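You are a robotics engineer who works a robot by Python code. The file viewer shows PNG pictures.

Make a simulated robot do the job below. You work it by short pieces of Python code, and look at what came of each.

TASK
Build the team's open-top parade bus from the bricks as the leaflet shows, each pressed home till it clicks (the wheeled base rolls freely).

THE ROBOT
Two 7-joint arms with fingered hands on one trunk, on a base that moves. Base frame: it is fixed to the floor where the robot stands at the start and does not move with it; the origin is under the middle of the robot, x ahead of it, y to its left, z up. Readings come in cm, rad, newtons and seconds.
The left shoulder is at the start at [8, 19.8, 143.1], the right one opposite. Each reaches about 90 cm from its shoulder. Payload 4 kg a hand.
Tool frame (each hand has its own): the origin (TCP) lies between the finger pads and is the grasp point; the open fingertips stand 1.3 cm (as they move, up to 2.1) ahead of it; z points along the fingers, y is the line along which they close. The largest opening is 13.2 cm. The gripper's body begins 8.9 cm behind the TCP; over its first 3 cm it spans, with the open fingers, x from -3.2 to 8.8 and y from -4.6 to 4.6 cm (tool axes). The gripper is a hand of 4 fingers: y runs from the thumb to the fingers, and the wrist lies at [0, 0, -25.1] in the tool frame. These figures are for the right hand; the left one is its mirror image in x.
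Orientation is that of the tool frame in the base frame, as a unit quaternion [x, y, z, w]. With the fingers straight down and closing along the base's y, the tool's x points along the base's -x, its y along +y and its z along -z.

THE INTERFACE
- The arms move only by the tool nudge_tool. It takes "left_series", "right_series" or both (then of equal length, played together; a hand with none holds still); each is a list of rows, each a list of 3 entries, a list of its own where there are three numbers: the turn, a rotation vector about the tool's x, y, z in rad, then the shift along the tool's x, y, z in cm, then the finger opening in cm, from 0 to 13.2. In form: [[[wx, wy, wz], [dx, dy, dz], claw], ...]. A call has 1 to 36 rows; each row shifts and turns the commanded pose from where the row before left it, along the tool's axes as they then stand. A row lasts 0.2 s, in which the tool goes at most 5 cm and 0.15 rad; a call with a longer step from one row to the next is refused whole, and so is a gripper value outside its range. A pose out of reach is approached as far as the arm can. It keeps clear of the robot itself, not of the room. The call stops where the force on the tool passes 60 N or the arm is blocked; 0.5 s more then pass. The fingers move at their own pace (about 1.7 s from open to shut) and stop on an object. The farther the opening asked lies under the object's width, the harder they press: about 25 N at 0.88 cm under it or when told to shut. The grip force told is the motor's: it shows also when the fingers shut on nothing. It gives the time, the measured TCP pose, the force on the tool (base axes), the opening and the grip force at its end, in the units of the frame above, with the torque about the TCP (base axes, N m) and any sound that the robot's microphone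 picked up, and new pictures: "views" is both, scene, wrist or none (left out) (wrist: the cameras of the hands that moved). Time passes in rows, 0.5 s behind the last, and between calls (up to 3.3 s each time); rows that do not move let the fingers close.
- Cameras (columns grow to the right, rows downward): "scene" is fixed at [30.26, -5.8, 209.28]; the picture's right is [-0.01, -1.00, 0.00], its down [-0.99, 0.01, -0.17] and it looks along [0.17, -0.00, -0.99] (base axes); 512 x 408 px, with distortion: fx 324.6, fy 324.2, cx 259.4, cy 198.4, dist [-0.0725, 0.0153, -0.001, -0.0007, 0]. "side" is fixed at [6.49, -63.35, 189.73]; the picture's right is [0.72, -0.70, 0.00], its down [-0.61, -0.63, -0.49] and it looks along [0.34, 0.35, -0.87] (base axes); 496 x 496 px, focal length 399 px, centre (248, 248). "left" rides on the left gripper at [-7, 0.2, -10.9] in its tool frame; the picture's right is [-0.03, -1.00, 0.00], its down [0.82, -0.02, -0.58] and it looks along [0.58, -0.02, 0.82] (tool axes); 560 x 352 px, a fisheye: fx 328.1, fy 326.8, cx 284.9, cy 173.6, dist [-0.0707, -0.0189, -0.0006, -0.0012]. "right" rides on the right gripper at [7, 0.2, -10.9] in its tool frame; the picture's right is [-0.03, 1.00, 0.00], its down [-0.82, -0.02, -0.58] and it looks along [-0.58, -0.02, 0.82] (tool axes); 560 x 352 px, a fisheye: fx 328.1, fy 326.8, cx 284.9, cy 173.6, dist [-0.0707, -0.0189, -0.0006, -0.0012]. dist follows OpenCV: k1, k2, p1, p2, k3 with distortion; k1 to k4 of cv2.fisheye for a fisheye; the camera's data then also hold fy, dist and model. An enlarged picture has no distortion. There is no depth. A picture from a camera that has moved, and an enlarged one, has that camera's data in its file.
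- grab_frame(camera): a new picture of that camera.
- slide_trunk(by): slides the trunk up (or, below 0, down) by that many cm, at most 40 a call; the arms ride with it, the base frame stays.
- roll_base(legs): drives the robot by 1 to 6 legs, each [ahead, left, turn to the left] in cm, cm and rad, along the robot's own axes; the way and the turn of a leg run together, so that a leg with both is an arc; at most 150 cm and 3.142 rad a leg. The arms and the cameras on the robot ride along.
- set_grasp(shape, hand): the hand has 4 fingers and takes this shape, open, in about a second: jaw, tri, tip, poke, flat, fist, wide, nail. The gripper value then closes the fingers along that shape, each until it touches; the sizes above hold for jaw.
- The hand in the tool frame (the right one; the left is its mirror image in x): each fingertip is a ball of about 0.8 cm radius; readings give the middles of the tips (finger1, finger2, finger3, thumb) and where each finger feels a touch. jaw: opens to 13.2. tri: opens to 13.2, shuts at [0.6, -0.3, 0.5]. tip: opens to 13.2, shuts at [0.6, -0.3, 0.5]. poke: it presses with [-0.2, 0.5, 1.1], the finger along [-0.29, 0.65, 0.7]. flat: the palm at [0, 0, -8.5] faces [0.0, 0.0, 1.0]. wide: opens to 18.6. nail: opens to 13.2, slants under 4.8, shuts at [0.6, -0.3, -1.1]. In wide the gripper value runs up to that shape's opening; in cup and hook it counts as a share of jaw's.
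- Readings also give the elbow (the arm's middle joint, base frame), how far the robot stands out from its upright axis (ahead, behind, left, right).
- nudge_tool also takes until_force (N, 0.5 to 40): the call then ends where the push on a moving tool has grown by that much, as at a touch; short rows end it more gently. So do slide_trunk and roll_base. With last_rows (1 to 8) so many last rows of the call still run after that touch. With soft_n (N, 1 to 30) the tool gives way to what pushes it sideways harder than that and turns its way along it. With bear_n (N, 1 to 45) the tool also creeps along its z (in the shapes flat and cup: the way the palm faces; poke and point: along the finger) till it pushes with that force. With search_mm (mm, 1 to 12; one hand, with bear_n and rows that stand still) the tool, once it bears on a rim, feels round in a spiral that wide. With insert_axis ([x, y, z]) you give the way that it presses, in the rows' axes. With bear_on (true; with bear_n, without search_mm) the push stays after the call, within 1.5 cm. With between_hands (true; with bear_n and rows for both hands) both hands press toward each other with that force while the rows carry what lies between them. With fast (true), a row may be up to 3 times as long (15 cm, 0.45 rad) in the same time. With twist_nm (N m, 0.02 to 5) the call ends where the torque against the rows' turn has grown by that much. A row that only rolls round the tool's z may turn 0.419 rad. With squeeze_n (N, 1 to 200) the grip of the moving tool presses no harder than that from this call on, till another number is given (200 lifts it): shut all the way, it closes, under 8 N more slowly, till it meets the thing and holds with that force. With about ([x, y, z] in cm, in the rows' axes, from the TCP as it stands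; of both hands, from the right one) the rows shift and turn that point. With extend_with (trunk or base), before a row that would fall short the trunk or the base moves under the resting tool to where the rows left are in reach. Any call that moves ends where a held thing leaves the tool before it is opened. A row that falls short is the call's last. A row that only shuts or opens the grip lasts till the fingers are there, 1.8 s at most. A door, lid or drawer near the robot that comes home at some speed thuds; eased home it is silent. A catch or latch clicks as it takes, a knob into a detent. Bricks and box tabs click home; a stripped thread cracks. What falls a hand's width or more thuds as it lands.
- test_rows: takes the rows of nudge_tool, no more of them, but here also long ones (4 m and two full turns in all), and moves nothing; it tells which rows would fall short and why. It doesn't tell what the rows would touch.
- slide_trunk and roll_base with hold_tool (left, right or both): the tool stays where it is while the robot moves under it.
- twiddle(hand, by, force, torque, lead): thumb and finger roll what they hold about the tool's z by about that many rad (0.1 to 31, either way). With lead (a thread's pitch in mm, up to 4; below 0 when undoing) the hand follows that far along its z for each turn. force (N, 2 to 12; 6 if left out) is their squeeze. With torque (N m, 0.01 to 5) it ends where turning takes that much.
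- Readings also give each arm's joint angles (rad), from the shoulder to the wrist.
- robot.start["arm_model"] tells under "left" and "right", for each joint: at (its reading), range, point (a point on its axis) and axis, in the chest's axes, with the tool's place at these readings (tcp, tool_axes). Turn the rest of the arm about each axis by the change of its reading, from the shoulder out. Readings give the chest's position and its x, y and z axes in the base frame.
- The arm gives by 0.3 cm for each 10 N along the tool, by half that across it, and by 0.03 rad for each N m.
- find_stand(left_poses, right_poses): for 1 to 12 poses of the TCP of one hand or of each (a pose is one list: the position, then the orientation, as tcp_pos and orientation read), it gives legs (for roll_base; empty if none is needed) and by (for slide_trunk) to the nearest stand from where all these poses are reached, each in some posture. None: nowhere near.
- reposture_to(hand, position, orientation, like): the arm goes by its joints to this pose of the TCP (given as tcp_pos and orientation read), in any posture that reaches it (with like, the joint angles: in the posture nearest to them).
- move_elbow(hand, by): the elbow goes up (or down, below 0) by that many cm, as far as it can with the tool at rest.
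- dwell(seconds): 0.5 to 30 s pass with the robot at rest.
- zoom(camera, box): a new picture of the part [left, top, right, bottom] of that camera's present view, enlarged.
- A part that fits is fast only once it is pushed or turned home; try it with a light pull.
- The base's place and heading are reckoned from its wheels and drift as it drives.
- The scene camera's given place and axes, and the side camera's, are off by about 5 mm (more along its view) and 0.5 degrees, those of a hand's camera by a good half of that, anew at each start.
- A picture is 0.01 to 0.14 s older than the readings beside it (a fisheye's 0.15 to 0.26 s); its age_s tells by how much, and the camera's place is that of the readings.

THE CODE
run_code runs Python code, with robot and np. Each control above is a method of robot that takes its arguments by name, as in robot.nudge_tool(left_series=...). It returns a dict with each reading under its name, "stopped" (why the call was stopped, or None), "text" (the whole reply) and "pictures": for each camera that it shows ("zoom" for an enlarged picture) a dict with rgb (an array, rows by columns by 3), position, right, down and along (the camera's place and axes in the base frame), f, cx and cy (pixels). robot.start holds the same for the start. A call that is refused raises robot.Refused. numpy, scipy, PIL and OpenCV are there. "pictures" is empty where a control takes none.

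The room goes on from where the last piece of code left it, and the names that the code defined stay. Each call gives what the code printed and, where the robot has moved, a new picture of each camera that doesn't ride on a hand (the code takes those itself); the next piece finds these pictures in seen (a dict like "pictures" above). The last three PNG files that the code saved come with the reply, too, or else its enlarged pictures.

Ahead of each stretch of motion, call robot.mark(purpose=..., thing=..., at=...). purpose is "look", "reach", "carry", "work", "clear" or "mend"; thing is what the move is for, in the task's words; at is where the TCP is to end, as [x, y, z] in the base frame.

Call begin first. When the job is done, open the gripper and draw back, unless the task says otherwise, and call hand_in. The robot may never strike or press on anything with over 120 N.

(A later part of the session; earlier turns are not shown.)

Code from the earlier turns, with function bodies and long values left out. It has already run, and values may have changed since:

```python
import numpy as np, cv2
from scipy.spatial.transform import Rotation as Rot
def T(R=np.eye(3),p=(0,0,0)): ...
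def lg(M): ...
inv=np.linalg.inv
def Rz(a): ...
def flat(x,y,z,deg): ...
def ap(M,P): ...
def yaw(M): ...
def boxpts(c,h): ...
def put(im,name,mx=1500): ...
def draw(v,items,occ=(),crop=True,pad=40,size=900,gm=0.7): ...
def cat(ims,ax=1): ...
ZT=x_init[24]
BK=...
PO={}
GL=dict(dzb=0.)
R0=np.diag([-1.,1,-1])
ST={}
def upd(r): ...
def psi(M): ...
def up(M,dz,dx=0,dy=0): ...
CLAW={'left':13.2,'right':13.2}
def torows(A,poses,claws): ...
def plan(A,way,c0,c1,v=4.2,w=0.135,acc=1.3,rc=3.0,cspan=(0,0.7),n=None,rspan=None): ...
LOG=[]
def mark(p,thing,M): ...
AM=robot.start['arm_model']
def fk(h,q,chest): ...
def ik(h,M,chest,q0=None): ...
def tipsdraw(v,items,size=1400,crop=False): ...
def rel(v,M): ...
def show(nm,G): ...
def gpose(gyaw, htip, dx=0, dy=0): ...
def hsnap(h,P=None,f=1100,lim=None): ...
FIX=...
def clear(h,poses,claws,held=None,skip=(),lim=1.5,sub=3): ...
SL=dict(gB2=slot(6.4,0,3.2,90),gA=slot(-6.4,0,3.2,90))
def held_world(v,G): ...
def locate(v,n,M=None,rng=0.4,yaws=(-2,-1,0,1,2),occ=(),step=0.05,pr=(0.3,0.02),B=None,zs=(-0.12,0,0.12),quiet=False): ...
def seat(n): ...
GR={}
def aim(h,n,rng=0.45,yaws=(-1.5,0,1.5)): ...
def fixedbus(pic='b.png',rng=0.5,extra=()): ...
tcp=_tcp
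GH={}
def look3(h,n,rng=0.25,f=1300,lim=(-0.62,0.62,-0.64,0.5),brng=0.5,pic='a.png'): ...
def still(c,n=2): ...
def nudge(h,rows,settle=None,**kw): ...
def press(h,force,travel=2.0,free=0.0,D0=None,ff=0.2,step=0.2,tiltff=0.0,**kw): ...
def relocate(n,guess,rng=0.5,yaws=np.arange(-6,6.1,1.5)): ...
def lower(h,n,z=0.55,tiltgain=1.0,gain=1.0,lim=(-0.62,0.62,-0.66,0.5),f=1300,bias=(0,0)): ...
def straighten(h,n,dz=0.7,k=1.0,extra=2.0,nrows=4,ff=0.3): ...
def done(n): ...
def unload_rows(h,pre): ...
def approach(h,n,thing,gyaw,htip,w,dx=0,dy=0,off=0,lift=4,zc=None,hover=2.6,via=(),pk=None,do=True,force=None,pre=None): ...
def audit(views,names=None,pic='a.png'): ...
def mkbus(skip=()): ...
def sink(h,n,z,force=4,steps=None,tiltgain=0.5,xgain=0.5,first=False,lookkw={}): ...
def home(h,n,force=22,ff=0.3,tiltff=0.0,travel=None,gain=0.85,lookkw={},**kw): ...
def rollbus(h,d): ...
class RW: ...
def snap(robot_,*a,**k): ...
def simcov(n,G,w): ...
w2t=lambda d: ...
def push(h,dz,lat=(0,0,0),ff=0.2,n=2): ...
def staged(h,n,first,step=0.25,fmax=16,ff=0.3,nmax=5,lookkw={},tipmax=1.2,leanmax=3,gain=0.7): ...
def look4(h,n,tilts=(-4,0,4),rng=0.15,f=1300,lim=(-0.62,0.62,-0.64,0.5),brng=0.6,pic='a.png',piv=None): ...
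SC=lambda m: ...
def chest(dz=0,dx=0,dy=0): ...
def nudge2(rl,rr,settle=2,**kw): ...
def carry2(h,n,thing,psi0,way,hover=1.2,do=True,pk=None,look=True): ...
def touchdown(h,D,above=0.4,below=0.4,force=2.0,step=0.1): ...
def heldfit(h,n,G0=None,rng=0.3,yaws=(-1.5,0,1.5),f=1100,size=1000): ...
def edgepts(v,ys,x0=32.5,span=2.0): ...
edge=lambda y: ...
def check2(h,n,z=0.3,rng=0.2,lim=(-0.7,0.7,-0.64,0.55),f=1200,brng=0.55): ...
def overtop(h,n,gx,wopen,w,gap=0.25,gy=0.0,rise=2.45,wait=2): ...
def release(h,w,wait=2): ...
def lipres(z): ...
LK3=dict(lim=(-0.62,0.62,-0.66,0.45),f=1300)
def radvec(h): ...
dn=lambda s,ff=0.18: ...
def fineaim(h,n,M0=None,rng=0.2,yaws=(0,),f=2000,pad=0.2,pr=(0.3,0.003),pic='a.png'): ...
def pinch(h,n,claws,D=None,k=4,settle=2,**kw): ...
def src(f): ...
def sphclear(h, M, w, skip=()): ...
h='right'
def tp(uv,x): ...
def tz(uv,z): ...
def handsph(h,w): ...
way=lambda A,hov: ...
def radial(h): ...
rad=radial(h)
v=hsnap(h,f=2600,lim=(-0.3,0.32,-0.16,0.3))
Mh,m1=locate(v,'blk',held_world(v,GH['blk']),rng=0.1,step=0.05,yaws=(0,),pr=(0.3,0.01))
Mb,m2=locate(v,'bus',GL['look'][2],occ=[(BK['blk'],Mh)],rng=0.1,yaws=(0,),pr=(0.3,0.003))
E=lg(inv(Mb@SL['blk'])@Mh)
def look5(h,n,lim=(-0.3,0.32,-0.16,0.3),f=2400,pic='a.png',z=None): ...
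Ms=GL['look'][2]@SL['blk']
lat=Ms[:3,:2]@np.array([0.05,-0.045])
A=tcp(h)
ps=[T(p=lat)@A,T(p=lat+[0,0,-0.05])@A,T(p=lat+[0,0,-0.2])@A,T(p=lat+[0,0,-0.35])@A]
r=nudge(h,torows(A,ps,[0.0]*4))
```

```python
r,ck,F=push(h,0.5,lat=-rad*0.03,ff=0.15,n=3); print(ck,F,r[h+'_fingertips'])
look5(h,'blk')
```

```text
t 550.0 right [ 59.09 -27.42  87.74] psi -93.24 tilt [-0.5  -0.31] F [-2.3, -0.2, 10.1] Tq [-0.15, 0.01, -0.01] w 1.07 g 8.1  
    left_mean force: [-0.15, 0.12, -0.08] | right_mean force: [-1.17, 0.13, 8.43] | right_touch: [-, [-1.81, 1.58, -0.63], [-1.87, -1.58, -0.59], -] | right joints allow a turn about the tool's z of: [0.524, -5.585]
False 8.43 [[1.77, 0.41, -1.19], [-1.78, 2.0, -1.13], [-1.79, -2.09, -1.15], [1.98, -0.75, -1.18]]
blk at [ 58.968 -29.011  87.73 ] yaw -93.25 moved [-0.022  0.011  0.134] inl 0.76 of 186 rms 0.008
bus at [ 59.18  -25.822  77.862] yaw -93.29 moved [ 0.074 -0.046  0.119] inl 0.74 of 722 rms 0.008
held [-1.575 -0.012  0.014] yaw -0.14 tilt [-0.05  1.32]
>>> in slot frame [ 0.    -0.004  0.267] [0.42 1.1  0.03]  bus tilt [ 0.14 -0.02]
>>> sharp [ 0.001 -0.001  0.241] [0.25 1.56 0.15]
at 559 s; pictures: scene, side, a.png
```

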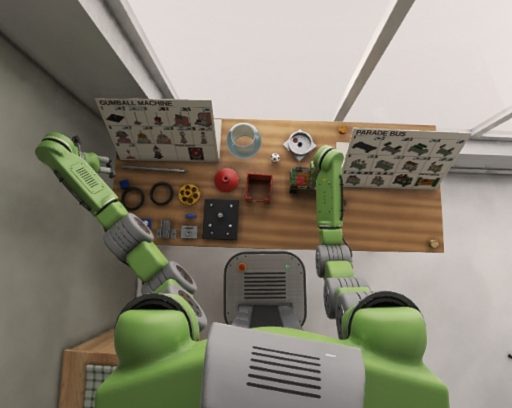

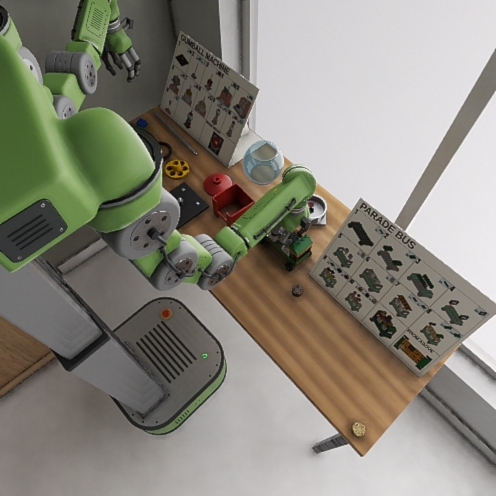

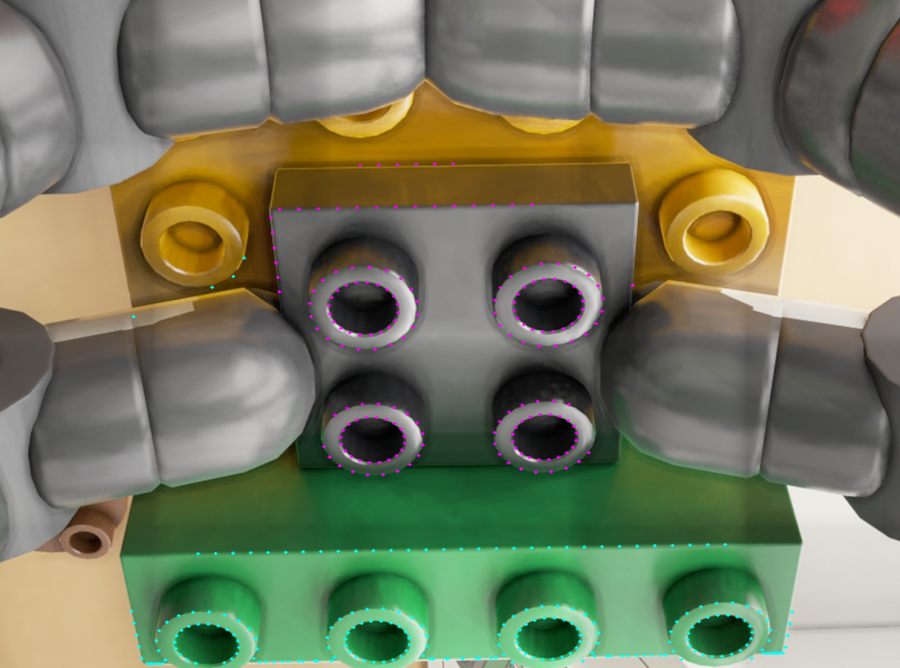

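```python
mark('work','black 2x2 plate',up(tcp(h),0.8))
r0=unload_rows(h,None); print(r0)
r=nudge(h,r0+[[[0,0,0],[0,0,-0.12],0.0],[[0,0,0],[0,0,0],4.0]]+still(4.0,1),settle=0,squeeze_n=200); print(r[h+'_fingertips']); assert not r['stopped']
ps=[T(p=[0.15*b,0,-z]) for b,z in((0,0.4),(0.5,1.0),(1,1.2),(1,1.2))]
r=nudge(h,torows(np.eye(4),ps,[4.0,4.0,4.0,0.6])); print(r[h+'_fingertips'])
check2(h,'blk',z=0.25)
```

```text
[[[9.185751641864774e-20, 1.6734608582883113e-19, 1.647221803910877e-18], [-0.008645732524914962, 0.03369049129080537, -0.47438678634277665], 0.0]]
t 560.6 right [ 59.02 -27.44  87.9 ] psi -93.08 tilt [-0.41 -0.07] F [0.1, 0.1, 0.0] Tq [-0.01, 0.03, 0.01] w 3.99 g 0.0  
    left_mean force: [-0.26, 0.42, 0.16] | right_mean force: [-0.03, -0.15, 0.08] | right joints allow a turn about the tool's z of: [0.524, -5.585]
[[1.81, 2.71, -1.13], [-1.82, 2.76, -1.07], [-1.82, -2.85, -1.08], [1.89, -2.76, -1.1]]
t 563.3 right [ 58.85 -27.25  89.1 ] psi -93.08 tilt [-0.41 -0.07] F [-0.1, -0.5, 0.5] Tq [-0.01, 0.0, 0.02] w 0.49 g 0.0  
    left_mean force: [-0.37, -0.16, -0.28] | right_mean force: [-0.3, -0.21, -0.23] | right joints allow a turn about the tool's z of: [0.524, -5.585]
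[[1.79, 1.08, -1.07], [-1.75, 1.15, -1.05], [-1.71, -1.05, -1.05], [1.82, -1.12, -1.16]]
bus at [ 58.913 -25.787  77.785] yaw -93.84 moved [-0.193 -0.011  0.041] inl 0.74 of 685 rms 0.008
blk at [ 58.628 -29.016  87.571] yaw -94.70 moved [-0.043 -0.029 -0.061] inl 0.74 of 106 rms 0.007
in hand frame [-1.72  -0.023  1.5  ] yaw -1.55 tilt [-1.59  1.88]
>>> in slot frame [ 0.032 -0.038  0.189] [-1.33  1.88 -0.83]  bus tilt [0.12 0.06]
at 563 s; pictures: scene, side, a.png
```

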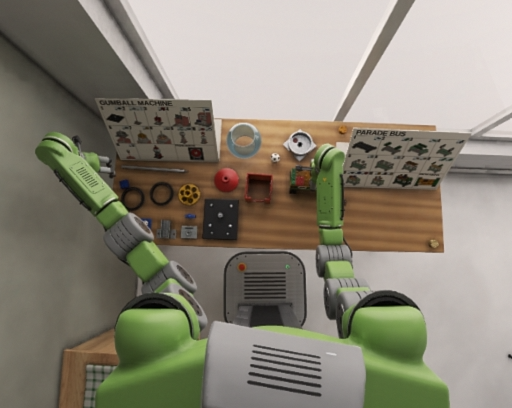

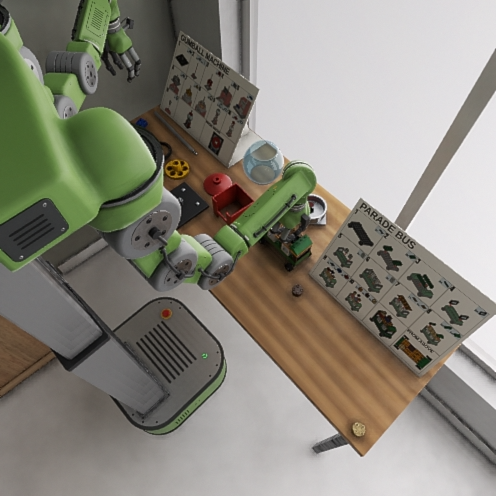

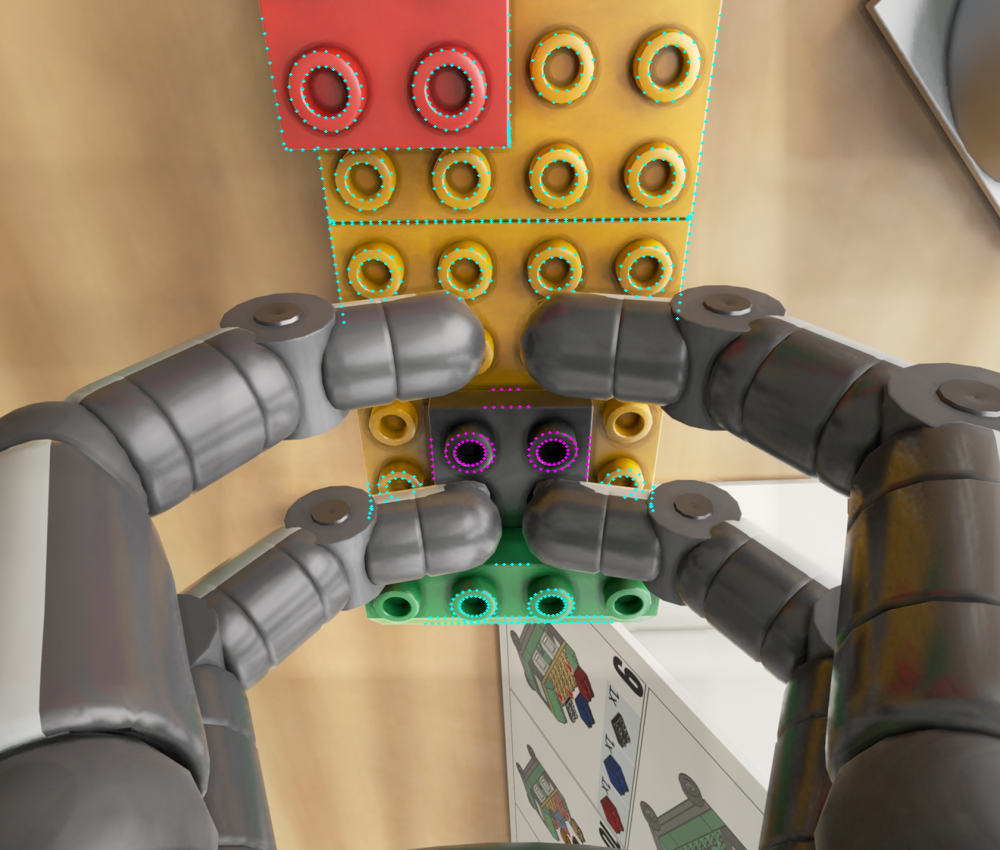

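```python
mark('work','black 2x2 plate',up(tcp(h),-0.75))
r=press(h,13,travel=1.6,free=0.5,ff=0.25,step=0.16)
check2(h,'blk',z=0.05)
```

```text
t 565.9 right [ 59.14 -27.32  88.38] psi -93.24 tilt [-0.41 -0.23] F [-1.1, -0.1, 5.5] Tq [-0.11, 0.01, -0.02] w 0.54 g 0.0 STOP stopped in row 10 (right hand): the force on the tool changed by as much as was asked; the commanded pose now lies on the row's line, as far along as the tool got
    right_touch: [-, [-1.71, 0.5, -0.26], [-1.68, -0.67, -0.27], -] | right joints allow a turn about the tool's z of: [0.524, -5.585] | heard: click | stopped in row 10 (right hand): the force on the tool changed by as much as was asked; the commanded pose now lies on the row's line, as far along as the tool got
[[1.79, 1.12, -1.04], [-1.8, 0.93, -0.97], [-1.79, -0.98, -1.05], [1.82, -1.12, -1.16]]
bus at [ 58.941 -25.819  77.852] yaw -93.84 moved [-0.165 -0.043  0.109] inl 0.70 of 666 rms 0.009
blk at [ 58.694 -29.084  87.297] yaw -94.02 moved [-0.021 -0.075 -0.206] inl 0.79 of 102 rms 0.007
in hand frame [-1.779 -0.109  1.109] yaw -0.89 tilt [-0.81  1.25]
>>> in slot frame [ 0.077 -0.017 -0.156] [-0.47  1.01 -0.18]  bus tilt [ 0.08 -0.01]
at 566 s; pictures: scene, side, a.png
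```

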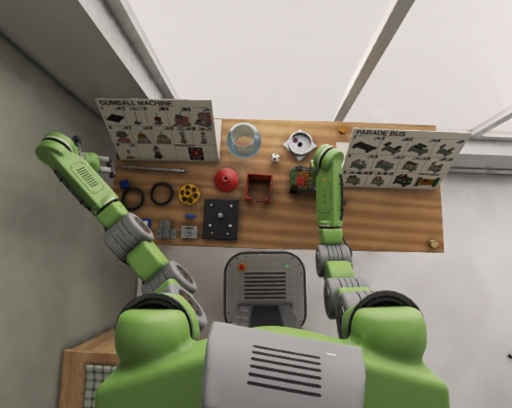

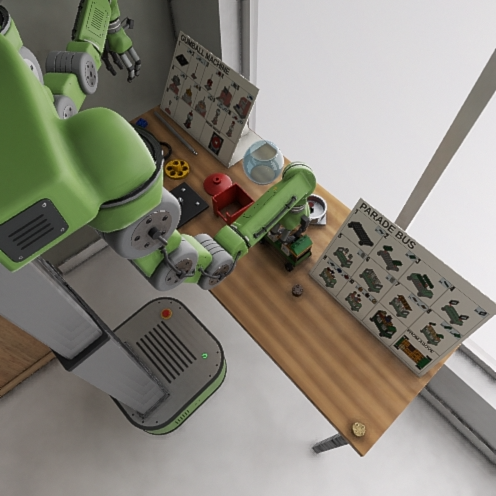

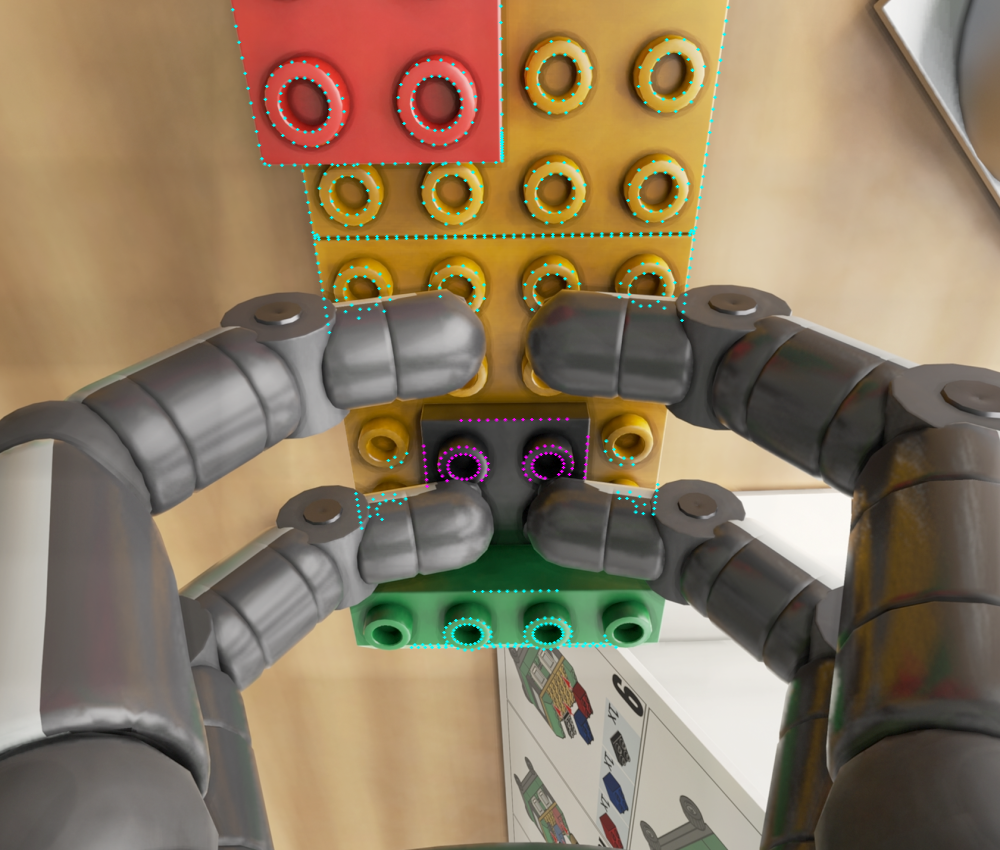

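```python
done('blk')
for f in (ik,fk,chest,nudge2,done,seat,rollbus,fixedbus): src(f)
print(AM['right'][0] if isinstance(AM['right'],list) else AM['right'].keys())
print([ (np.round(j['range'],2),np.round(j['point'],1)) for j in (AM['right']['joints'] if isinstance(AM['right'],dict) and 'joints' in AM['right'] else [])])
print(ST['right_joint angles'],ST['left_joint angles'],ST['chest position'])
```

```text
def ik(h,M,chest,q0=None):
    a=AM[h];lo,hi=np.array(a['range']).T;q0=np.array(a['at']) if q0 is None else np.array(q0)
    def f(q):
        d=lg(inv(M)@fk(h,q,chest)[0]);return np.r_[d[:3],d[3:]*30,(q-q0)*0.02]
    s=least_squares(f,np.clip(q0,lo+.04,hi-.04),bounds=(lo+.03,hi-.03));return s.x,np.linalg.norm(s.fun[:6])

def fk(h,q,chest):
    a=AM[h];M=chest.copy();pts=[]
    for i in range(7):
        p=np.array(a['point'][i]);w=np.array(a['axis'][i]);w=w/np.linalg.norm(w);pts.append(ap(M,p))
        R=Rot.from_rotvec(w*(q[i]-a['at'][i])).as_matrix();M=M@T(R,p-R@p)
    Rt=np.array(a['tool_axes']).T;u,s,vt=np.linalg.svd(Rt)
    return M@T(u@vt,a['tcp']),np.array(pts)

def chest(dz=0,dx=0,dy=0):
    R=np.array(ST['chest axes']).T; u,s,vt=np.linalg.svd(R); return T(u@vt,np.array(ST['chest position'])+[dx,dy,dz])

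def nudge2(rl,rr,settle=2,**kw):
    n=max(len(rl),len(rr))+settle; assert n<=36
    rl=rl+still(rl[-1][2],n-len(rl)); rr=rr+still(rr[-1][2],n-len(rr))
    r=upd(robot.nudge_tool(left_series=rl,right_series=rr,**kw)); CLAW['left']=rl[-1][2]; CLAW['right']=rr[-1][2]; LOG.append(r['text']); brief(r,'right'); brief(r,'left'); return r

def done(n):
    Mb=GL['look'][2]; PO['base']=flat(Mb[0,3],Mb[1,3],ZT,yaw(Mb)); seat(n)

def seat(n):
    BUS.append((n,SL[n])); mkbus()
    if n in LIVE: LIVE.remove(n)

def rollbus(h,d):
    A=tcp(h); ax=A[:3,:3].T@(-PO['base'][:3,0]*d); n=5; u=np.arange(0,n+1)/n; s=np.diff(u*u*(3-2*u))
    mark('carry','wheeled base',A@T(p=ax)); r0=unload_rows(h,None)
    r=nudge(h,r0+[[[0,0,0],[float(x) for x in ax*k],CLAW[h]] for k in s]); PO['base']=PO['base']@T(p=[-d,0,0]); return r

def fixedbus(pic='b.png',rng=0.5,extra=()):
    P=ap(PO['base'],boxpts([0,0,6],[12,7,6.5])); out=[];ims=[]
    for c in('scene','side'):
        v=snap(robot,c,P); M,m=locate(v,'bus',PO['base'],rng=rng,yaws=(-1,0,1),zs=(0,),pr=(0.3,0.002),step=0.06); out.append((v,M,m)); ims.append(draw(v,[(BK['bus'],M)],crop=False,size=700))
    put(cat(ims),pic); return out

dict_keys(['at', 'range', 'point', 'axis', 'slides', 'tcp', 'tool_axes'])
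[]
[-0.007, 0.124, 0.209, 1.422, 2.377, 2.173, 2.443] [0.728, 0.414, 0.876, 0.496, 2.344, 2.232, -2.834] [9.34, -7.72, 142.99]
at 566 s; pictures: none, as the robot has not moved
```

```python
print(np.round(AM['right']['range'],2)); print(np.round(AM['left']['range'],2))
q=ST['right_joint angles']; M_,pts=fk('right',q,chest()); print(pts.round(1))
P=ap(T(p=[76,-38,80]),boxpts([0,0,0],[16,16,4]))
v1=snap(robot,'scene',P); v2=snap(robot,'side',ap(T(p=[76,-38,86]),boxpts([0,0,0],[16,16,10])))
put(cat([draw(v1,[(BK['org'],PO['org'])],crop=False,size=800),draw(v2,[(BK['org'],PO['org'])],crop=False,size=800)]),'a.png')
for k,(Mi,hf) in FIX.items(): print(k,inv(Mi)[:3,3].round(1),hf)
```

```text
[[-1.87  1.87]
 [-1.15  2.16]
 [-0.45  1.66]
 [ 0.03  2.57]
 [-2.86  2.86]
 [-2.86  2.86]
 [-3.    3.  ]]
[[-1.87  1.87]
 [-1.15  2.16]
 [-0.45  1.66]
 [ 0.03  2.57]
 [-2.86  2.86]
 [-2.86  2.86]
 [-3.    3.  ]]
[[ 17.1 -27.3 153. ]
 [ 17.1 -27.3 143. ]
 [ 19.2 -27.4 126.4]
 [ 28.1 -27.3 111.7]
 [ 38.3 -27.3 109.9]
 [ 58.7 -27.1 113.7]
 [ 58.8 -27.2 106.7]]
leaflet [ 64.6 -59.1  90.9] [21.   15.15  0.3 ]
leaf foot [ 66.5 -59.1  78. ] [ 9.55 21.    0.25]
housing [56.1 -5.1 82.4] [5.15 5.15 4.65]
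hopper [ 75.3 -23.   80.1] [5.  5.  2.4]
ball [ 69.3 -12.1  80.4] [1.8  1.8  2.65]
globe [76.   0.5 84.2] [7.  7.  6.5]
dark plate [44.  10.  78.4] [8.5  7.3  0.65]
at 566 s; pictures: a.png
```

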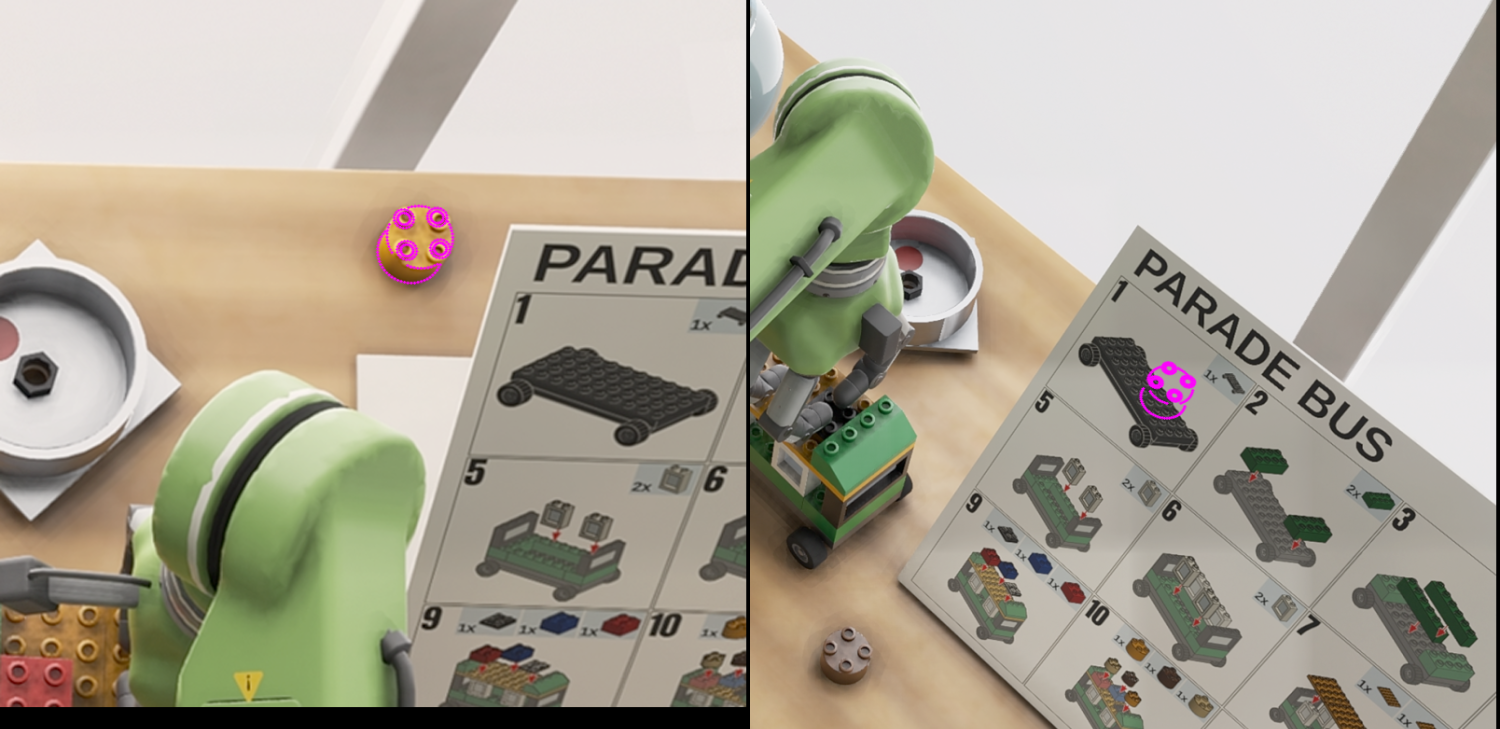

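```python
def tilted(P,ps_,th,px=-1.8):
    # hand with heading psi, leaning th degrees toward its -x; the point (px,0,0.4) of the tool lies at P
    R=Rz(np.radians(ps_))@R0@Rot.from_rotvec([0,np.radians(th),0]).as_matrix(); return T(R,np.array(P)-R@[px,0,0.4])
print(tilted([82.2,-41.5,79.5],108,30)@np.array([0,0,-25.1,1]))
Pb=lambda n,z:ap(PO['base']@SL[n],[0,0,z])
need={'L blue pick':('left',tilted(PO['blue'][:3,3]+[0,0,1.9],15,0,1.8)),'L blue hover':('left',tilted(PO['blue'][:3,3]+[0,0,8],15,0,1.8)),
 'L blue place':('left',tilted(Pb('blue',1.9),-3.6,0,1.8)),'L blue above':('left',tilted(Pb('blue',7),-3.6,0,1.8)),
 'brn pick':('right',tilted(PO['brn'][:3,3]+[0,0,1.7],-6,0,0)),'brn place':('right',tilted(Pb('brn',1.7),-3.6,0,0)),'brn above':('right',tilted(Pb('brn',5),-3.6,0,0)),
 'tan pick':('right',tilted(PO['tan'][:3,3]+[0,0,1.7],-18,0,0)),'tan place':('right',tilted(Pb('tan',1.7),-48.5,0,0)),'tan above':('right',tilted(Pb('tan',6),-48.5,0,0)),
 'org pick':('right',tilted(PO['org'][:3,3]+[0,0,1.7],106,30)),'org place':('right',tilted(Pb('org',1.7),100.5,30)),'org above':('right',tilted(Pb('org',7),100.5,30))}
rng_=np.random.default_rng(0)
def bestik(hh,M,C,seeds=4):
    lo,hi=np.array(AM[hh]['range']).T; best=None
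    for i in range(seeds):
        q0=np.array(ST[hh+'_joint angles']); 
        if i: q0=q0+rng_.normal(0,0.35,7); q0[6]=[-2,0,2][i%3]
        q,e=ik(hh,M,C,q0); mg=np.minimum(q-lo,hi-q)[[0,1,2,4,5,6]].min()
        if best is None or (e<0.2,mg if e<0.2 else -e)>(best[1]<0.2,best[2] if best[1]<0.2 else -best[1]): best=(q,e,mg)
        if e<0.2 and mg>0.2: break
    return best
for dx,dz in ((0,-14),(0,-20),(5,-10),(5,-15),(8,-10)):
    C=chest(dz,dx); s=''
    for k,(hh,M) in need.items():
        q,e,mg=bestik(hh,M,C); s+='\n   %-13s e %.2f q4 %.2f q6 %.2f q7 %.2f mg %.2f elbow %s'%(k,e,q[3],q[5],q[6],mg,fk(hh,q,C)[1][3].round(0))
    print(dx,dz,s)
```

```text
[ 78.742 -30.857 102.484   1.   ]
0 -14 
   L blue pick   e 0.00 q4 0.36 q6 1.71 q7 -2.55 mg 0.24 elbow [ 39.  32. 113.]
   L blue hover  e 0.00 q4 0.39 q6 1.95 q7 -2.67 mg 0.33 elbow [ 38.  31. 114.]
   L blue place  e 0.00 q4 0.53 q6 2.16 q7 -1.71 mg 0.47 elbow [ 39.  -5. 113.]
   L blue above  e 0.00 q4 0.54 q6 2.34 q7 -1.82 mg 0.53 elbow [ 39.  -5. 115.]
   brn pick      e 0.00 q4 1.41 q6 2.37 q7 0.45 mg 0.49 elbow [ 22. -29. 100.]
   brn place     e 0.00 q4 0.84 q6 2.56 q7 0.67 mg 0.31 elbow [ 31. -26. 108.]
   brn above     e 0.00 q4 0.68 q6 2.59 q7 0.65 mg 0.19 elbow [ 31. -26. 111.]
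   tan pick      e 0.00 q4 0.95 q6 2.13 q7 -0.10 mg 0.46 elbow [ 24. -47. 104.]
   tan place     e 0.00 q4 0.98 q6 2.67 q7 1.46 mg 0.20 elbow [ 29. -26. 107.]
   tan above     e 0.00 q4 0.79 q6 2.72 q7 1.41 mg 0.12 elbow [ 29. -25. 111.]
   org pick      e 2.30 q4 0.33 q6 1.30 q7 -0.51 mg 0.24 elbow [ 48. -29. 115.]
   org place     e 0.00 q4 1.29 q6 2.63 q7 -1.29 mg 0.23 elbow [ 29. -25. 102.]
   org above     e 0.00 q4 0.89 q6 2.57 q7 -1.22 mg 0.24 elbow [ 28. -25. 109.]
0 -20 
   L blue pick   e 0.00 q4 0.39 q6 1.95 q7 -2.67 mg 0.33 elbow [ 38.  31. 108.]
   L blue hover  e 0.00 q4 0.39 q6 2.15 q7 -2.78 mg 0.23 elbow [ 38.  31. 110.]
   L blue place  e 0.00 q4 0.53 q6 2.37 q7 -1.84 mg 0.50 elbow [ 39.  -5. 110.]
   L blue above  e 0.00 q4 0.49 q6 2.52 q7 -1.96 mg 0.34 elbow [ 39.  -6. 112.]
   brn pick      e 0.00 q4 1.21 q6 2.48 q7 0.37 mg 0.38 elbow [ 22. -29.  98.]
   brn place     e 0.00 q4 0.55 q6 2.61 q7 0.63 mg 0.05 elbow [ 31. -26. 108.]
   brn above     e 0.00 q4 0.55 q6 2.83 q7 0.44 mg 0.03 elbow [ 32. -26. 109.]
   tan pick      e 0.00 q4 0.83 q6 2.30 q7 -0.21 mg 0.56 elbow [ 24. -47. 101.]
   tan place     e 0.00 q4 0.78 q6 2.83 q7 1.31 mg 0.03 elbow [ 29. -25. 106.]
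   tan above     e 2.29 q4 0.69 q6 2.83 q7 1.31 mg 0.03 elbow [ 30. -25. 107.]
   org pick      e 0.56 q4 0.33 q6 1.44 q7 -0.60 mg 0.24 elbow [ 49. -29. 112.]
   org place     e 0.00 q4 0.94 q6 2.64 q7 -1.30 mg 0.22 elbow [ 29. -25. 102.]
   org above     e 0.00 q4 0.82 q6 2.82 q7 -1.51 mg 0.04 elbow [ 29. -24. 106.]
5 -10 
   L blue pick   e 0.00 q4 0.43 q6 1.72 q7 -2.62 mg 0.25 elbow [ 40.  30. 113.]
   L blue hover  e 0.00 q4 0.48 q6 1.95 q7 -2.73 mg 0.28 elbow [ 40.  30. 114.]
   L blue place  e 0.00 q4 0.66 q6 2.17 q7 -1.65 mg 0.48 elbow [ 40.  -4. 113.]
   L blue above  e 0.00 q4 0.67 q6 2.36 q7 -1.78 mg 0.50 elbow [ 40.  -4. 115.]
   brn pick      e 0.00 q4 1.62 q6 2.26 q7 0.47 mg 0.53 elbow [ 22. -27. 102.]
   brn place     e 0.00 q4 1.11 q6 2.53 q7 0.70 mg 0.33 elbow [ 31. -27. 109.]
   brn above     e 0.00 q4 0.97 q6 2.57 q7 0.67 mg 0.24 elbow [ 31. -27. 112.]
   tan pick      e 0.00 q4 0.99 q6 2.02 q7 -0.13 mg 0.39 elbow [ 26. -46. 106.]
   tan place     e 0.00 q4 1.28 q6 2.64 q7 1.50 mg 0.22 elbow [ 29. -26. 107.]
   tan above     e 0.00 q4 1.09 q6 2.68 q7 1.46 mg 0.18 elbow [ 29. -26. 111.]
   org pick      e 0.05 q4 0.33 q6 1.27 q7 -0.45 mg 0.24 elbow [ 52. -29. 117.]
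   org place     e 0.00 q4 1.26 q6 2.42 q7 -1.02 mg 0.44 elbow [ 28. -26. 106.]
   org above     e 0.00 q4 1.12 q6 2.52 q7 -1.13 mg 0.28 elbow [ 28. -26. 110.]
5 -15 
   L blue pick   e 0.00 q4 0.48 q6 1.91 q7 -2.71 mg 0.30 elbow [ 40.  30. 109.]
   L blue hover  e 0.00 q4 0.06 q6 1.89 q7 -2.70 mg 0.31 elbow [ 40.  30. 115.]
   L blue place  e 0.00 q4 0.68 q6 2.35 q7 -1.78 mg 0.51 elbow [ 40.  -4. 110.]
   L blue above  e 0.00 q4 0.64 q6 2.53 q7 -1.91 mg 0.33 elbow [ 40.  -4. 112.]
   brn pick      e 0.00 q4 1.52 q6 2.40 q7 0.38 mg 0.47 elbow [ 23. -28.  99.]
   brn place     e 0.00 q4 0.93 q6 2.62 q7 0.63 mg 0.17 elbow [ 31. -27. 108.]
   brn above     e 0.00 q4 0.92 q6 2.83 q7 0.44 mg 0.03 elbow [ 32. -27. 109.]
   tan pick      e 0.00 q4 0.96 q6 2.19 q7 -0.23 mg 0.49 elbow [ 26. -46. 103.]
   tan place     e 0.00 q4 1.06 q6 2.69 q7 1.46 mg 0.16 elbow [ 29. -26. 107.]
   tan above     e 0.74 q4 1.00 q6 2.83 q7 1.33 mg 0.03 elbow [ 29. -26. 109.]
   org pick      e 0.00 q4 0.65 q6 1.62 q7 -0.75 mg 0.55 elbow [ 49. -29. 108.]
   org place     e 0.00 q4 1.09 q6 2.48 q7 -1.09 mg 0.26 elbow [ 28. -26. 105.]
   org above     e 0.00 q4 1.07 q6 2.71 q7 -1.34 mg 0.13 elbow [ 29. -26. 107.]
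8 -10 
   L blue pick   e 0.00 q4 0.50 q6 1.79 q7 -2.69 mg 0.28 elbow [ 41.  29. 111.]
   L blue hover  e 0.00 q4 0.54 q6 2.01 q7 -2.80 mg 0.20 elbow [ 40.  29. 113.]
   L blue place  e 0.00 q4 0.75 q6 2.24 q7 -1.66 mg 0.53 elbow [ 41.  -3. 112.]
   L blue above  e 0.00 q4 0.75 q6 2.44 q7 -1.80 mg 0.42 elbow [ 41.  -3. 113.]
   brn pick      e 0.00 q4 1.70 q6 2.25 q7 0.44 mg 0.53 elbow [ 23. -26. 102.]
   brn place     e 0.00 q4 1.19 q6 2.54 q7 0.70 mg 0.32 elbow [ 31. -27. 109.]
   brn above     e 0.00 q4 1.09 q6 2.60 q7 0.65 mg 0.20 elbow [ 31. -27. 111.]
   tan pick      e 0.00 q4 1.01 q6 2.03 q7 -0.20 mg 0.40 elbow [ 28. -46. 106.]
   tan place     e 0.00 q4 1.36 q6 2.64 q7 1.51 mg 0.22 elbow [ 29. -27. 107.]
   tan above     e 0.00 q4 1.20 q6 2.69 q7 1.47 mg 0.16 elbow [ 29. -27. 111.]
   org pick      e 0.00 q4 0.68 q6 1.53 q7 -0.68 mg 0.58 elbow [ 49. -29. 110.]
   org place     e 0.00 q4 1.36 q6 2.46 q7 -1.03 mg 0.41 elbow [ 28. -27. 106.]
   org above     e 0.00 q4 1.39 q6 2.73 q7 -1.33 mg 0.13 elbow [ 29. -26. 108.]
at 566 s; pictures: none, as the robot has not moved
```

```python
A=tcp(h); mark('clear','black 2x2 plate',up(A,4.5))
r0=unload_rows(h,None); ps=[up(A,z) for z in (0.6,2.0,3.6,4.5)]
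r=nudge(h,r0+torows(A,ps,[0.6,0.6,2.0,3.5]),settle=0); assert not r['stopped']
r=robot.set_grasp(shape='jaw',hand='right'); upd(r); LOG.append(r['text']); CLAW[h]=13.2
v=hsnap(h,f=1100,lim=(-0.62,0.62,-0.66,0.5)); Mb,m=locate(v,'bus',PO['base'],rng=0.6,yaws=(-1,0,1)); PO['base']=flat(Mb[0,3],Mb[1,3],ZT,yaw(Mb))
Mh,m1=locate(v,'blk',Mb@SL['blk'],rng=0.15,yaws=(0,),pr=(0.3,0.1)); E=lg(inv(Mb@SL['blk'])@Mh); print('blk in slot',E[:3],np.degrees(E[3:]))
put(draw(v,[(BK['bus'],Mb)],crop=False,size=800),'a.png')
v2=snap(robot,'side',ap(T(p=[35,-8,20]),boxpts([0,0,0],[25,45,20]))); put(draw(v2,[],crop=False,size=900),'b.png')
```

```text
t 567.4 right [ 58.98 -27.3   93.06] psi -93.24 tilt [-0.33 -0.31] F [-0.1, 0.6, -0.2] Tq [0.0, 0.02, 0.04] w 2.88 g 0.1  
    right joints allow a turn about the tool's z of: [0.698, -5.585]
bus at [ 58.955 -25.821  77.879] yaw -94.03 moved [ 0.012 -0.002  0.136] inl 0.76 of 1338 rms 0.008
blk at [ 58.724 -29.061  87.434] yaw -94.02 moved [-0.007 -0.012 -0.034] inl 0.69 of 267 rms 0.009
blk in slot [ 0.012 -0.006 -0.034] [-0.19   0.256  0.013]
Traceback (most recent call last):
  File "code235", line 9, in <module>
    v2=snap(robot,'side',ap(T(p=[35,-8,20]),boxpts([0,0,0],[25,45,20]))); put(draw(v2,[],crop=False,size=900),'b.png')
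                                                                              ~~~~^^^^^^^^^^^^^^^^^^^^^^^^^^^
ValueError: need at least one array to concatenate
at 568 s; pictures: scene, side, a.png
```

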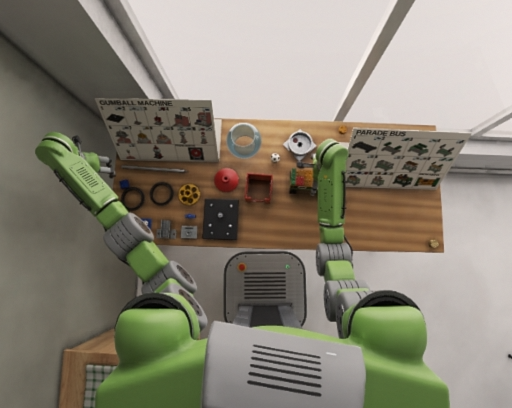

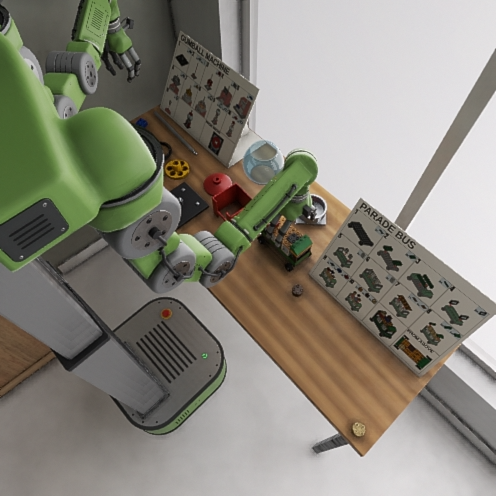

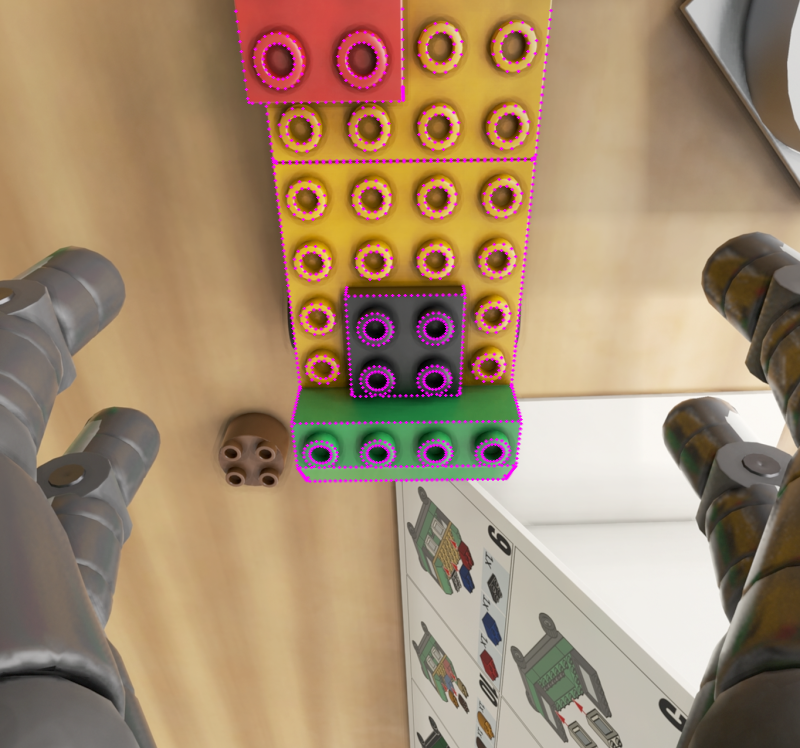

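```python
def small(im,size):
    k=size/max(im.shape[:2]); return cv2.resize(np.asarray(im),None,fx=k,fy=k,interpolation=cv2.INTER_AREA)
put(small(v2.img,900),'b.png')
vl=hsnap('left',f=700); Ml,m=locate(vl,'blue',rng=0.7,yaws=(-3,0,3)); show('blue',rel(vl,Ml)); put(tipsdraw(vl,[(BK['blue'],Ml)],size=1200),'a.png')
```

```text
blue at [59.511 50.669 77.903] yaw -74.75 moved [-0.098  0.014  0.16 ] inl 0.75 of 312 rms 0.014
blue [-2.192  1.82  25.934] yaw -89.65 tilt [-1.37 -0.43]
at 568 s; pictures: b.png, a.png
```

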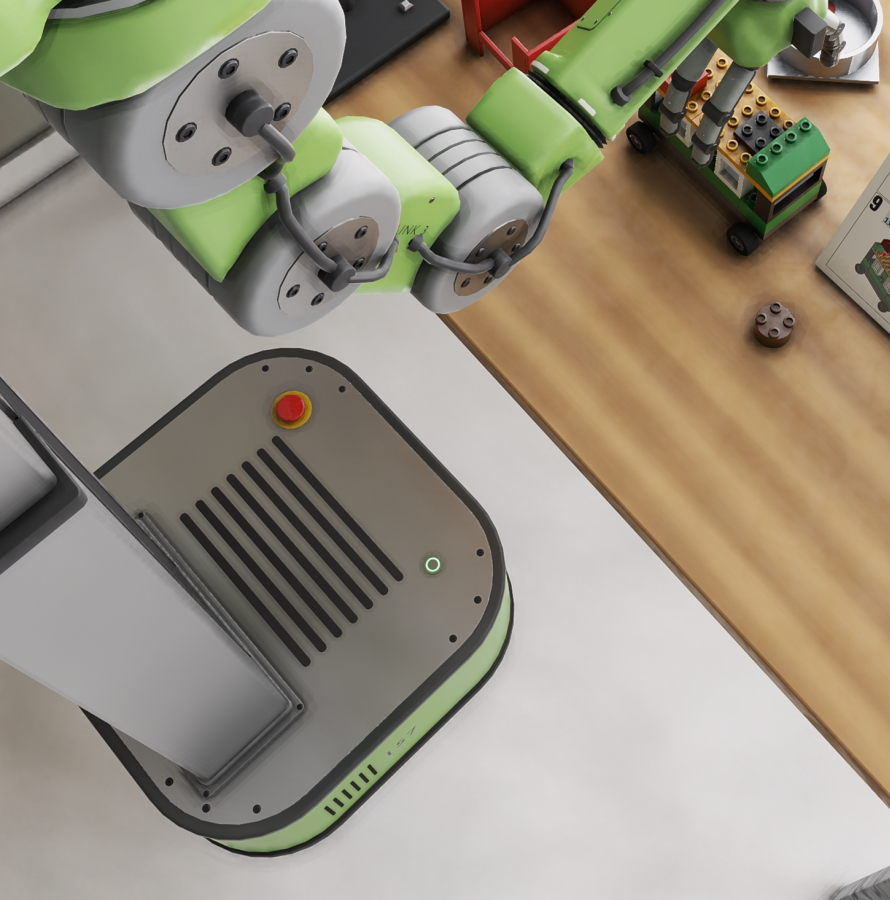

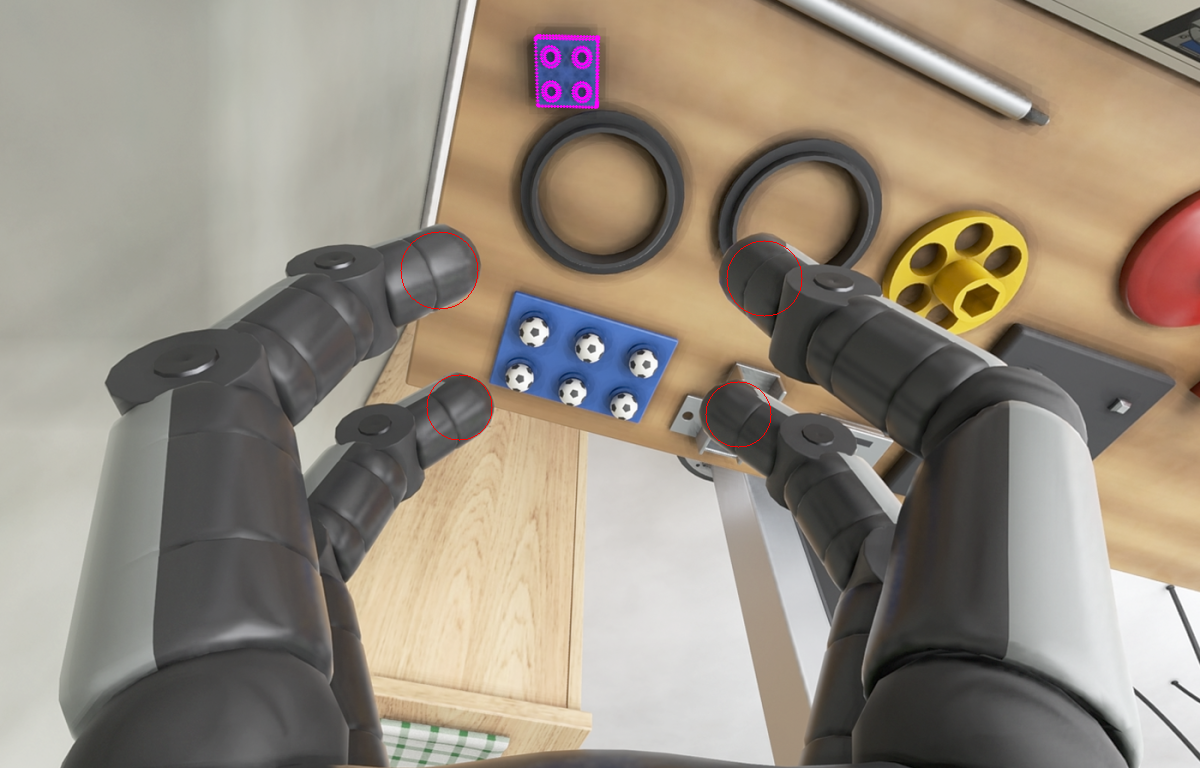

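```python
mark('reach','blue 2x2 brick',T(p=[61.4,51.2,80.1]))
r=robot.roll_base(legs=[[7,0,0]],hold_tool='both'); upd(r); LOG.append(r['text']); print(r['stopped'],r['robot x, y, heading'],r['right_tcp_pos'],r['left_tcp_pos'],r['chest position'])
v=hsnap(h,f=1100,lim=(-0.62,0.62,-0.66,0.5)); Mb,m=locate(v,'bus',PO['base'],rng=0.8,yaws=(-1,0,1))
Mn,m=locate(v,'brn',PO['brn'],rng=0.8,yaws=(-2,0,2))
put(draw(v,[(BK['bus'],Mb),(BK['brn'],Mn)],crop=False,size=700),'a.png')
```

```text
None [16.12, -7.8, 0.0] [58.68, -27.36, 93.12] [57.82, 48.31, 104.04] [16.23, -7.65, 142.92]
bus at [ 58.856 -25.719  77.719] yaw -93.90 moved [-0.099  0.102 -0.025] inl 0.75 of 1338 rms 0.008
brn at [ 50.479 -39.225  77.473] yaw -96.30 moved [-0.009 -0.134 -0.271] inl 0.69 of 227 rms 0.010
at 571 s; pictures: scene, side, a.png
```

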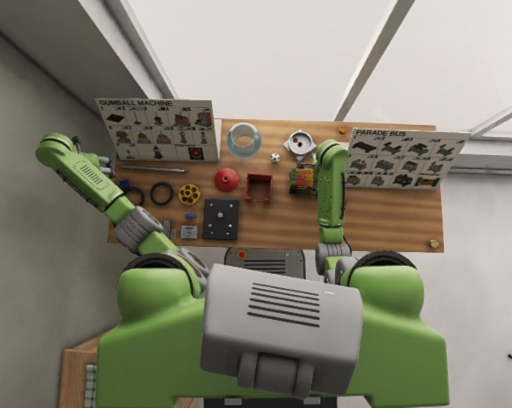

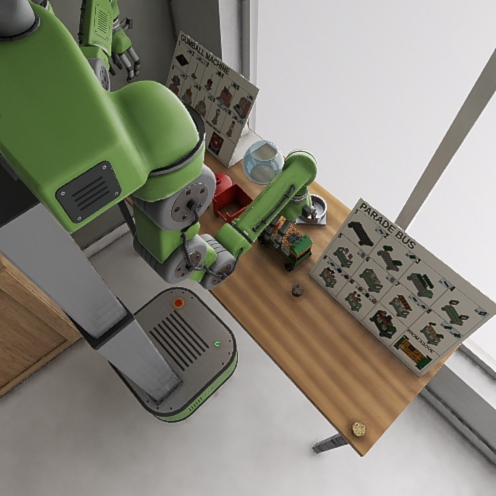

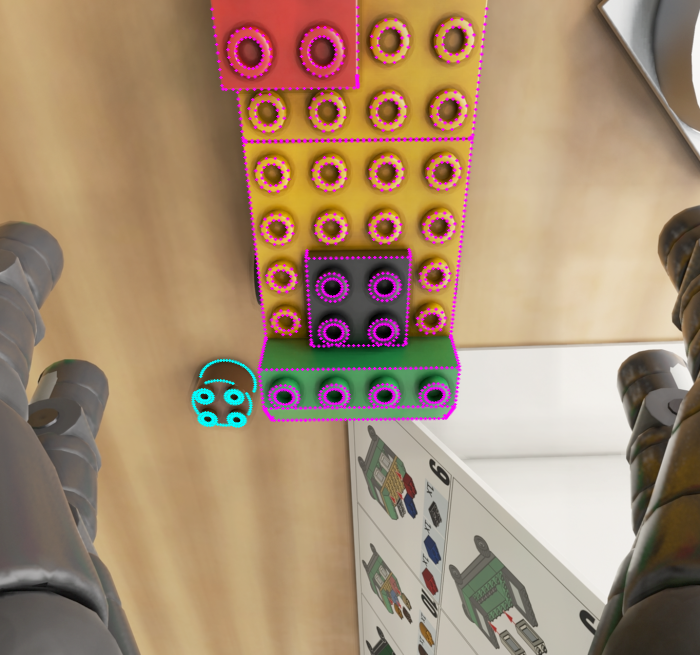

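```python
PO['base']=flat(Mb[0,3],Mb[1,3],ZT,yaw(Mb))
GR['blue']=gpose(90,1.9)@T(p=[-1.65,0,0]); GR['brn']=gpose(0,1.55)@T(p=[-0.15,0,0])
DZ=10.5
Lh=up(PO['blue']@GR['blue'],3.2+DZ); Rh=up(PO['brn']@GR['brn'],3.6+DZ); print(psi(Lh),Lh[:3,3],psi(Rh),Rh[:3,3])
plan.force=None
AL=tcp('left'); pl,cll=plan(AL,[Lh],CLAW['left'],4.0,v=2.0); AR=tcp('right'); pr,clr=plan(AR,[[55,-32.5,94.2],Rh],13.2,3.2,v=2.5,cspan=(0.0,0.9))
print(len(pl),len(pr),clear('right',pr,[max(c,13.2-1.55*i) for i,c in enumerate(clr)],lim=2))
print('after the trunk',clear('right',[Rh,up(Rh,-DZ)],[3.2,3.2],lim=2))
rl=torows(AL,pl,cll); rr=torows(AR,pr,clr)
print(robot.test_rows(left_series=rl)['text'][:40],robot.test_rows(right_series=rr)['text'][:40])
```

```text
15.375949488117495 [61.199 51.093 93.844] -96.19465510752586 [ 50.472 -39.241  93.894]
8 9 {}
after the trunk {}
every row is in reach
left fingertips at every row is in reach
right fingertips a
at 571 s; pictures: scene, side
```

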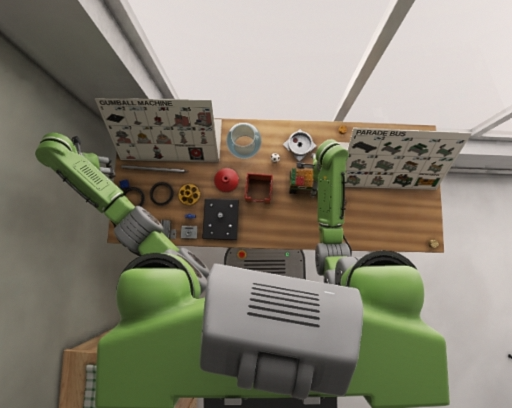

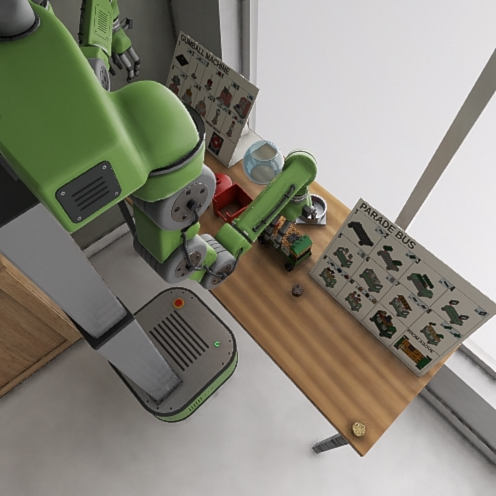

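```python
mark('reach','blue 2x2 brick',PO['blue']@GR['blue'])
r=nudge2(rl,rr,settle=0); assert not r['stopped']
print(r['chest position'])
dzs=-(r['left_tcp_pos'][2]-(PO['blue']@GR['blue'])[2,3]-3.2); print(dzs)
r=robot.slide_trunk(by=float(max(dzs,-10.6))); upd(r); LOG.append(r['text']); print(r['stopped'],r['right_tcp_pos'],r['left_tcp_pos'],r['chest position'])
aim('left','blue')
```

```text
t 572.8 right [ 50.71 -39.06  93.73] psi -96.00 tilt [-0.08  0.09] F [-0.7, 0.9, -0.7] Tq [-0.01, 0.03, 0.01] w 3.38 g 0.1  
    left joints allow a turn about the tool's z of: [0.349, -5.76] | right joints allow a turn about the tool's z of: [1.222, -3.84]
t 572.8 left [61.43 51.03 93.68] psi 14.93 tilt [-0.11 -0.01] F [-0.1, 0.5, -0.1] Tq [0.03, 0.0, -0.01] w 4.02 g 0.1  
    left joints allow a turn about the tool's z of: [0.349, -5.76] | right joints allow a turn about the tool's z of: [1.222, -3.84]
[16.2, -7.71, 142.91]
-10.336388632635266
None [50.78, -39.06, 83.47] [61.37, 51.0, 83.46] [16.19, -7.67, 132.61]
blue at [59.338 50.81  77.741] yaw -74.81 moved [-0.27   0.155 -0.002] inl 0.75 of 279 rms 0.008
brick [1.907 0.071 5.579] yaw -90.12 tilt [0.22 0.23]
to go [ 0.266  0.057  3.173 -0.004 -0.004  0.002]
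at 575 s; pictures: scene, side, a.png
```

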